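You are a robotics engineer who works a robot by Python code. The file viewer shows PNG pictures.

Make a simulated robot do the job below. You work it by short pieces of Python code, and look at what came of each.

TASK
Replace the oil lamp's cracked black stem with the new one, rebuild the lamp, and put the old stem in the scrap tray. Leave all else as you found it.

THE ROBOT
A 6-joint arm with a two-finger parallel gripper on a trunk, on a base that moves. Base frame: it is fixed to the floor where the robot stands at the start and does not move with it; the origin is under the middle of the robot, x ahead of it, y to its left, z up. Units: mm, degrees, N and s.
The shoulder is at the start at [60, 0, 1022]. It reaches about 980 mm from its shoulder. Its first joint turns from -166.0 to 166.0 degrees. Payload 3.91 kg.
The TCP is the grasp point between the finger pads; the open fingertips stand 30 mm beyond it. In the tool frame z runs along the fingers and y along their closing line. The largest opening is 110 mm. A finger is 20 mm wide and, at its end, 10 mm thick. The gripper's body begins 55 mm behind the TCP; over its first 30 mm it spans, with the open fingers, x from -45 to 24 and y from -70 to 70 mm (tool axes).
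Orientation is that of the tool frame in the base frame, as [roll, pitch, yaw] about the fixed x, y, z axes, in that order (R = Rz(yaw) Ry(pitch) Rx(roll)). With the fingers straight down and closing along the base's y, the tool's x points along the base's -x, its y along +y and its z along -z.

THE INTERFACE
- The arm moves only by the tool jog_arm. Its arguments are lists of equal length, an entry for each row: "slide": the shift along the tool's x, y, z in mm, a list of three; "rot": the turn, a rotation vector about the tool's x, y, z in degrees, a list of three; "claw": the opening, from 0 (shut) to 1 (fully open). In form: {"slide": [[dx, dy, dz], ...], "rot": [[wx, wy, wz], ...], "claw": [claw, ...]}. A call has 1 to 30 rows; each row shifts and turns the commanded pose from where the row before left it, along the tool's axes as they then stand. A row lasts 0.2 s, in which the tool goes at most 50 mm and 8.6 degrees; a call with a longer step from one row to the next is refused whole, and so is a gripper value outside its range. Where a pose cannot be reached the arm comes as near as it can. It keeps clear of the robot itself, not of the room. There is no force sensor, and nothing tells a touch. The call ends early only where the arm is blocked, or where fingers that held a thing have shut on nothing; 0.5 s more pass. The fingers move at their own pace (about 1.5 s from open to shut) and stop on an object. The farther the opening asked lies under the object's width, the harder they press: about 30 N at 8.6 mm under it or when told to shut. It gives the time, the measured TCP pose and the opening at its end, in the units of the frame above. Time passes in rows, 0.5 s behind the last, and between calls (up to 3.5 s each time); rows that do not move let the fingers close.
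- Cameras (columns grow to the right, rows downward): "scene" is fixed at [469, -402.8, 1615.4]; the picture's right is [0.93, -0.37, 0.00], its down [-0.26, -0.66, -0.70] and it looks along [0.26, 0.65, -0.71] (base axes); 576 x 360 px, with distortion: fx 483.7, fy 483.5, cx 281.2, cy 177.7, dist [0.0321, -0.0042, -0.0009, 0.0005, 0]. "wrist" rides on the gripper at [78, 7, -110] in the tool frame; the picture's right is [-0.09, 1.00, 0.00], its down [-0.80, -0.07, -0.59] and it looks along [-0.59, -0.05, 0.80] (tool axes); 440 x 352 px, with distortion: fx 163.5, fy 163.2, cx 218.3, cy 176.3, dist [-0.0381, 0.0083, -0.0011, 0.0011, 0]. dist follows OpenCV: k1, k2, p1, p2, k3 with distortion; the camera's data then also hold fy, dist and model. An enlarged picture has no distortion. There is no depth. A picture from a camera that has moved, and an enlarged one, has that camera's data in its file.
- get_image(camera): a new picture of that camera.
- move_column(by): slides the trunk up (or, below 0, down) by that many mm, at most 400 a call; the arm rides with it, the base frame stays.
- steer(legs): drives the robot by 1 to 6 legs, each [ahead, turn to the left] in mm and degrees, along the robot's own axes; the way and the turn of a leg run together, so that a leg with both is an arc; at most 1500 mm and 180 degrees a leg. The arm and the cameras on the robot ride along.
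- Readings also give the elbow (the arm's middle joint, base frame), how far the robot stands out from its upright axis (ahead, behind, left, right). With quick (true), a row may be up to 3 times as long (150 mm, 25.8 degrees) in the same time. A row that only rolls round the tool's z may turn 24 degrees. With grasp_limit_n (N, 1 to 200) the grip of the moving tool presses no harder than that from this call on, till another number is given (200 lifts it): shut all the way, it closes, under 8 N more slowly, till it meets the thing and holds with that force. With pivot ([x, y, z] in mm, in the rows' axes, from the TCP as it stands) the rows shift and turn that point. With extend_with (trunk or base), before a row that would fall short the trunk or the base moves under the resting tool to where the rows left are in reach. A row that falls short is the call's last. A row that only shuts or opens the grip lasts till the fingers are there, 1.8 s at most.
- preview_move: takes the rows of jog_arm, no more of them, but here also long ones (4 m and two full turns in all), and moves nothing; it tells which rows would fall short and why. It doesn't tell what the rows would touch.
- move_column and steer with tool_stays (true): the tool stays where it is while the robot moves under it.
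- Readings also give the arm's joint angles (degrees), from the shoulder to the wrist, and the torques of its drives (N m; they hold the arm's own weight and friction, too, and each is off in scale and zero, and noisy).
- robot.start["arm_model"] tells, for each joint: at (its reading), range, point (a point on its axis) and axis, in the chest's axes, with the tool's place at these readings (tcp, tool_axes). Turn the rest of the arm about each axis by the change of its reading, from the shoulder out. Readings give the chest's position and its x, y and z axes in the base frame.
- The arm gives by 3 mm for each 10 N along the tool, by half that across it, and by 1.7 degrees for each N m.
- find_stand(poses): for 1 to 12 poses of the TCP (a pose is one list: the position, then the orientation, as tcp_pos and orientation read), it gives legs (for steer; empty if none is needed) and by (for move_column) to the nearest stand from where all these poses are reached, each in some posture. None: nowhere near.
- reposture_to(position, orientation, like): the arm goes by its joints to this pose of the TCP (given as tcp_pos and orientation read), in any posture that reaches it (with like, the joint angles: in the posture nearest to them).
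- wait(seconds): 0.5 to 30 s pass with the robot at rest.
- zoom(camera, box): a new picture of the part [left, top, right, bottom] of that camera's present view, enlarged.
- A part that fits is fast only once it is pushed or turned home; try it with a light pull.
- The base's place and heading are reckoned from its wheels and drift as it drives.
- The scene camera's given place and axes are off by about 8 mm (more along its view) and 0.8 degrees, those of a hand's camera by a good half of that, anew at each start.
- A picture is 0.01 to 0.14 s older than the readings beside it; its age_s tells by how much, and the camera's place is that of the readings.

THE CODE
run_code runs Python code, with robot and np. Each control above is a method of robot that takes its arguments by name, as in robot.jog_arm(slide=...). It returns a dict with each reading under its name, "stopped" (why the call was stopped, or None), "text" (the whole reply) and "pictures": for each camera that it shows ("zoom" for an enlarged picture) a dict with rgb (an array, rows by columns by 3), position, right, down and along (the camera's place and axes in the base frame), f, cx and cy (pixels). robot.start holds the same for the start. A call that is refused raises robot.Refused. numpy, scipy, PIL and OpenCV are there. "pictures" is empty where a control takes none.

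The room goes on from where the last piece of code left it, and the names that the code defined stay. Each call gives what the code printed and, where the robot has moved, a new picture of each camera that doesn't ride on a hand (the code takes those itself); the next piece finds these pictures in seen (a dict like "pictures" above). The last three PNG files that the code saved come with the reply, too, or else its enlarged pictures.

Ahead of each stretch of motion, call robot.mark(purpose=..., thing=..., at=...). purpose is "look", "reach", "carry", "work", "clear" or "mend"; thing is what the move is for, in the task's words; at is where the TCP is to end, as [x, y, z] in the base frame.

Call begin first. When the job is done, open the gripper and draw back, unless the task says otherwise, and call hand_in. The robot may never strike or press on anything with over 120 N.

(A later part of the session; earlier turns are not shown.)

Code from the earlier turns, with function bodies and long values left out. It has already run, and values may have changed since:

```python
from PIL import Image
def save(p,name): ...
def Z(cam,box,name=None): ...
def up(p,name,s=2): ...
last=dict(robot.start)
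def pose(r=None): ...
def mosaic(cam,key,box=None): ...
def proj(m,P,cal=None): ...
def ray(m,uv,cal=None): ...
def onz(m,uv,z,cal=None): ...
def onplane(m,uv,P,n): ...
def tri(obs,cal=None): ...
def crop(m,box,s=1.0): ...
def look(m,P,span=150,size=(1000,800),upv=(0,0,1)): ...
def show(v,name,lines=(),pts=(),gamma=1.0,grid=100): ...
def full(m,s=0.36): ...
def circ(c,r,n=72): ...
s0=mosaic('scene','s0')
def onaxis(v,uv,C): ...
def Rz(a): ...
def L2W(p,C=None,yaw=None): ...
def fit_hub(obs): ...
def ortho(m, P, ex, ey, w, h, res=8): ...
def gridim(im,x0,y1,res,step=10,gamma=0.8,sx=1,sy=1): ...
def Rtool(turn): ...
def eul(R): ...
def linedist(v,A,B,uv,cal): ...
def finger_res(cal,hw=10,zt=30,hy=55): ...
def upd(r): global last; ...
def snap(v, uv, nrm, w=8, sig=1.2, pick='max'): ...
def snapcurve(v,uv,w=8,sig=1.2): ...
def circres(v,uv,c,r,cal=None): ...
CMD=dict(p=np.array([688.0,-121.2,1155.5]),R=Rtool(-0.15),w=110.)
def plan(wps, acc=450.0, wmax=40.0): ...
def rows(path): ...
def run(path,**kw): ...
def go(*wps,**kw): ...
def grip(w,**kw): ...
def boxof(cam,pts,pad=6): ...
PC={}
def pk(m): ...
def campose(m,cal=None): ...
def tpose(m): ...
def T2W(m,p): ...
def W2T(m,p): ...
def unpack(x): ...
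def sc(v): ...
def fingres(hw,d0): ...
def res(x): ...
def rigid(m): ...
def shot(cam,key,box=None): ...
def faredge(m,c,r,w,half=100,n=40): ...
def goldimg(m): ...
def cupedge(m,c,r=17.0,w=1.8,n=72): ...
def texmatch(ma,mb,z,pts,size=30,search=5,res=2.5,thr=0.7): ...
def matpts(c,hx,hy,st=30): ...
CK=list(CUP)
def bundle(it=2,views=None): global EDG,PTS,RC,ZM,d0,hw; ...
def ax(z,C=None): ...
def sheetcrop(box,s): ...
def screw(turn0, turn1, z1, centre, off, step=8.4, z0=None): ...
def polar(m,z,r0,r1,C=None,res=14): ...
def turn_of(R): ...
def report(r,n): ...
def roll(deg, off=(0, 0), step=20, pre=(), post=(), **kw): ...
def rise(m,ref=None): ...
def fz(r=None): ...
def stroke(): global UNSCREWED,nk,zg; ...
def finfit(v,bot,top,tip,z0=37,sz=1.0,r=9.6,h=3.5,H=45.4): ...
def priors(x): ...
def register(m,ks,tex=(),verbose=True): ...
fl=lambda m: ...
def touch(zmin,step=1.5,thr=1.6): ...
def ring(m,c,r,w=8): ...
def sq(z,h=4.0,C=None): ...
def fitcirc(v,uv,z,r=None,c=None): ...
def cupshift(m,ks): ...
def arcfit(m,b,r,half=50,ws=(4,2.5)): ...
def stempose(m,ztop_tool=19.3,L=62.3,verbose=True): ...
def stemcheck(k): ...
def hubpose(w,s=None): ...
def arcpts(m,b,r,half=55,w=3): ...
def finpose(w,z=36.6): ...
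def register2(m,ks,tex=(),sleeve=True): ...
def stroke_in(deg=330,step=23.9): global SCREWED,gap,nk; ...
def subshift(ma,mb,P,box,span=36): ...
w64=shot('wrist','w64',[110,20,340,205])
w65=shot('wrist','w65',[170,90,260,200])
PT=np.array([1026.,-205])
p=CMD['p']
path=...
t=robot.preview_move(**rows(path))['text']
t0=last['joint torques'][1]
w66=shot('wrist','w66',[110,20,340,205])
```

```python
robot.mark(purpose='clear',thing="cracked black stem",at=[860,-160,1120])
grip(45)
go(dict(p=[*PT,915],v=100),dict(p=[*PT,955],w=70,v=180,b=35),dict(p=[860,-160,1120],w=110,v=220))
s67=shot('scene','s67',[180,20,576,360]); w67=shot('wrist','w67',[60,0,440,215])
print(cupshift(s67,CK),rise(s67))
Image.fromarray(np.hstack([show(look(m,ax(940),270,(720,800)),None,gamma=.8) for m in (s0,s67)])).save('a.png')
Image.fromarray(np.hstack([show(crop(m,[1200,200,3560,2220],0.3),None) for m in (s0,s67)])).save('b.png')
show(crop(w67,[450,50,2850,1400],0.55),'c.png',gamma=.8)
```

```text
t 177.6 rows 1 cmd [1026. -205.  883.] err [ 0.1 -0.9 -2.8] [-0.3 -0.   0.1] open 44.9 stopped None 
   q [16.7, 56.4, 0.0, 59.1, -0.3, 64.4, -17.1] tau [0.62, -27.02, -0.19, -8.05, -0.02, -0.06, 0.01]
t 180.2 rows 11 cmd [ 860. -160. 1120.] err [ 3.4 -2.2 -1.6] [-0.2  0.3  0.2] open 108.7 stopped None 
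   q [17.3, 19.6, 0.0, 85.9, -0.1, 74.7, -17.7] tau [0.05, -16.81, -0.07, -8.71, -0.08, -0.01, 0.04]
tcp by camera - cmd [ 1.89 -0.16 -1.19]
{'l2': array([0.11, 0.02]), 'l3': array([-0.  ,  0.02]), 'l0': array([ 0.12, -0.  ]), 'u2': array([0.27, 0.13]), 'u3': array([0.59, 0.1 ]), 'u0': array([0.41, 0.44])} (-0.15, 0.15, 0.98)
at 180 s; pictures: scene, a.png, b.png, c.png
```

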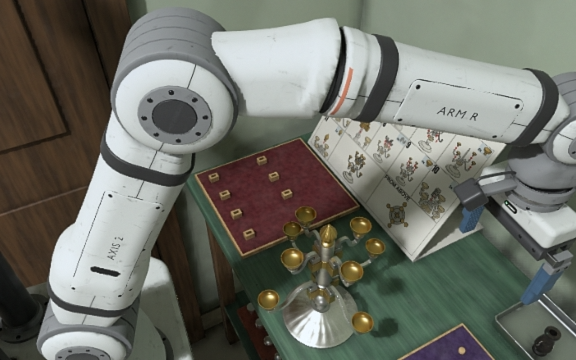

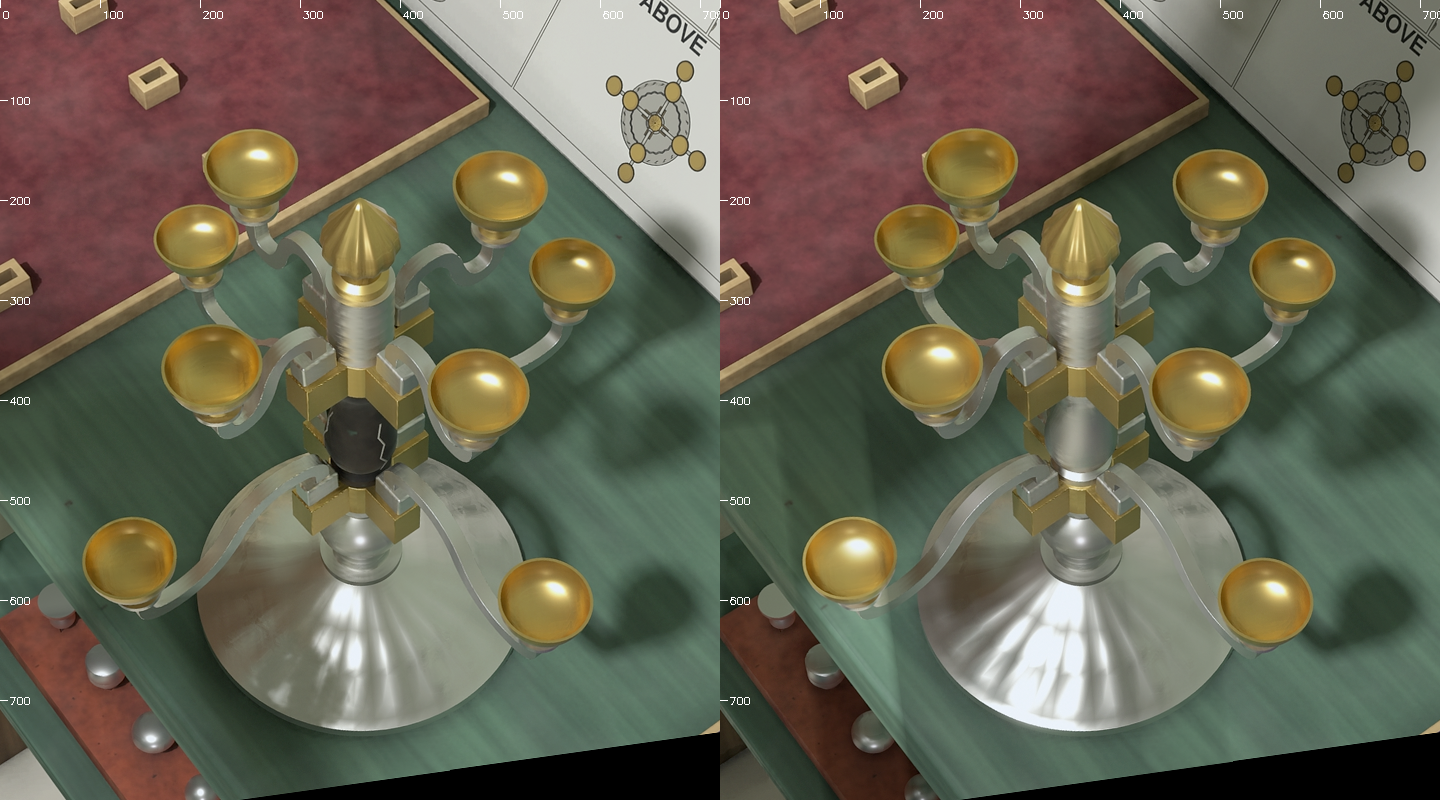

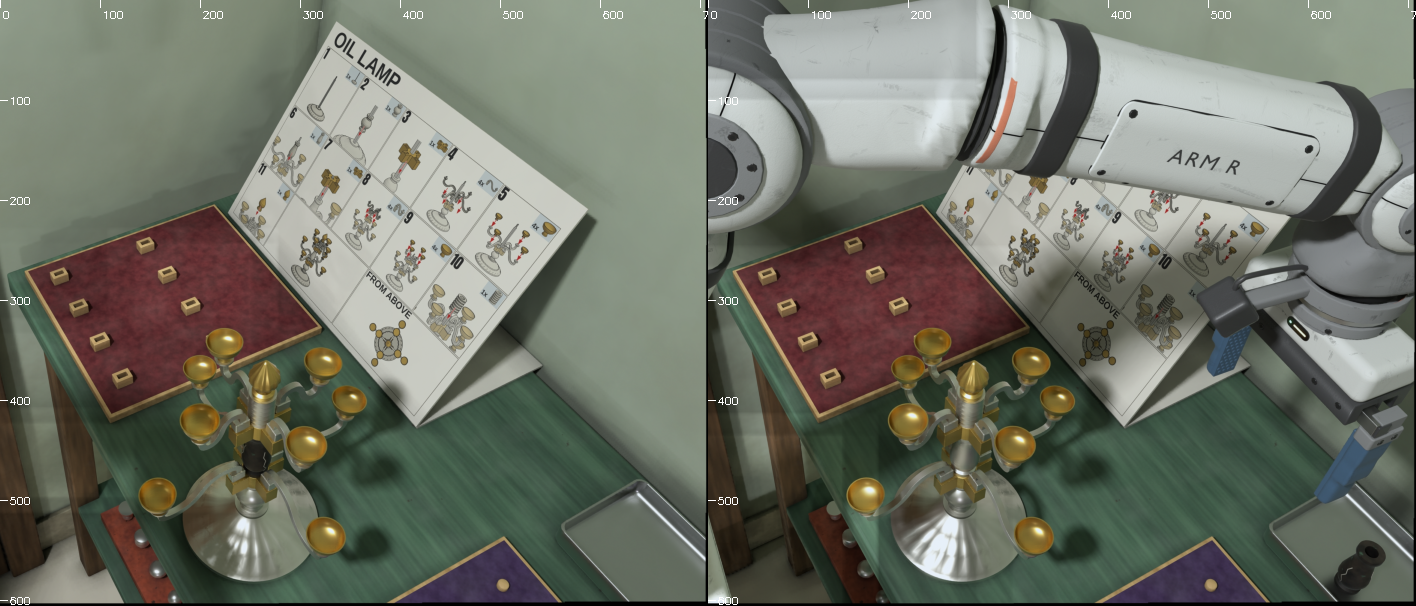

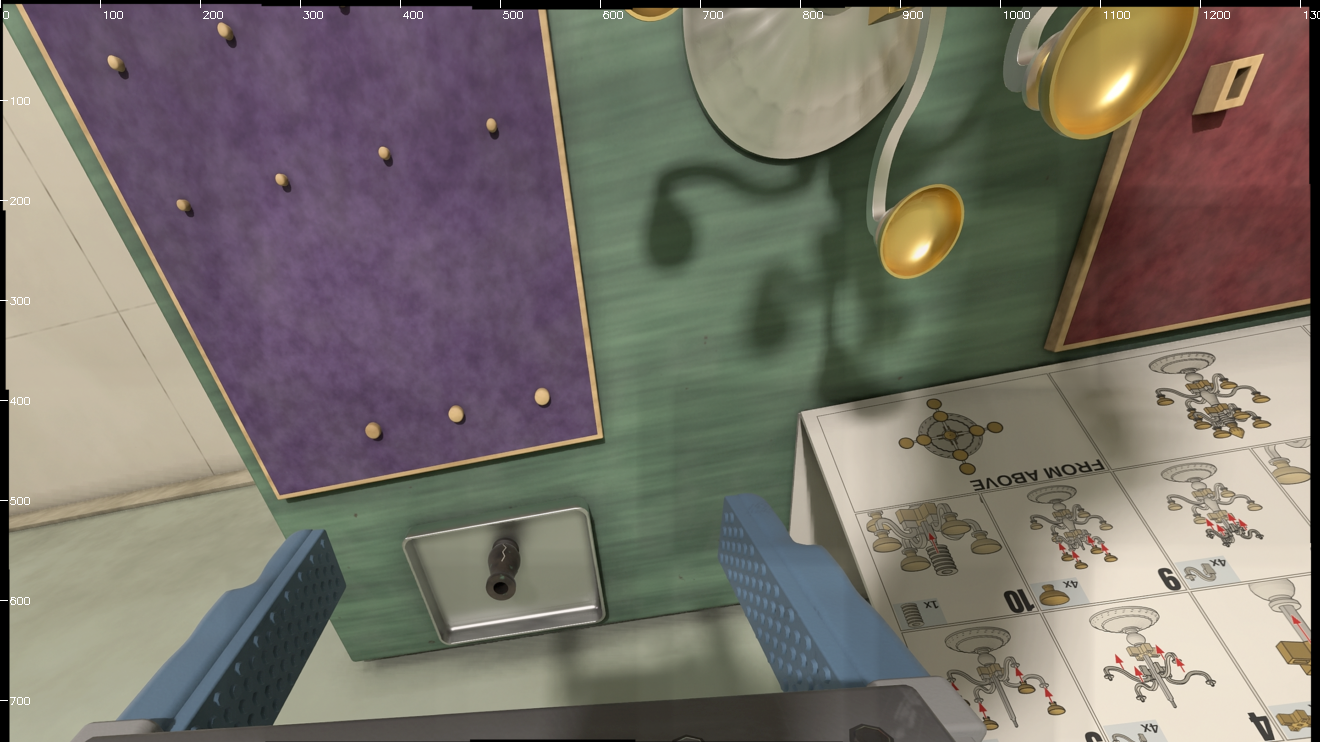

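Request:
hand_in()

```text
Handed in.
```

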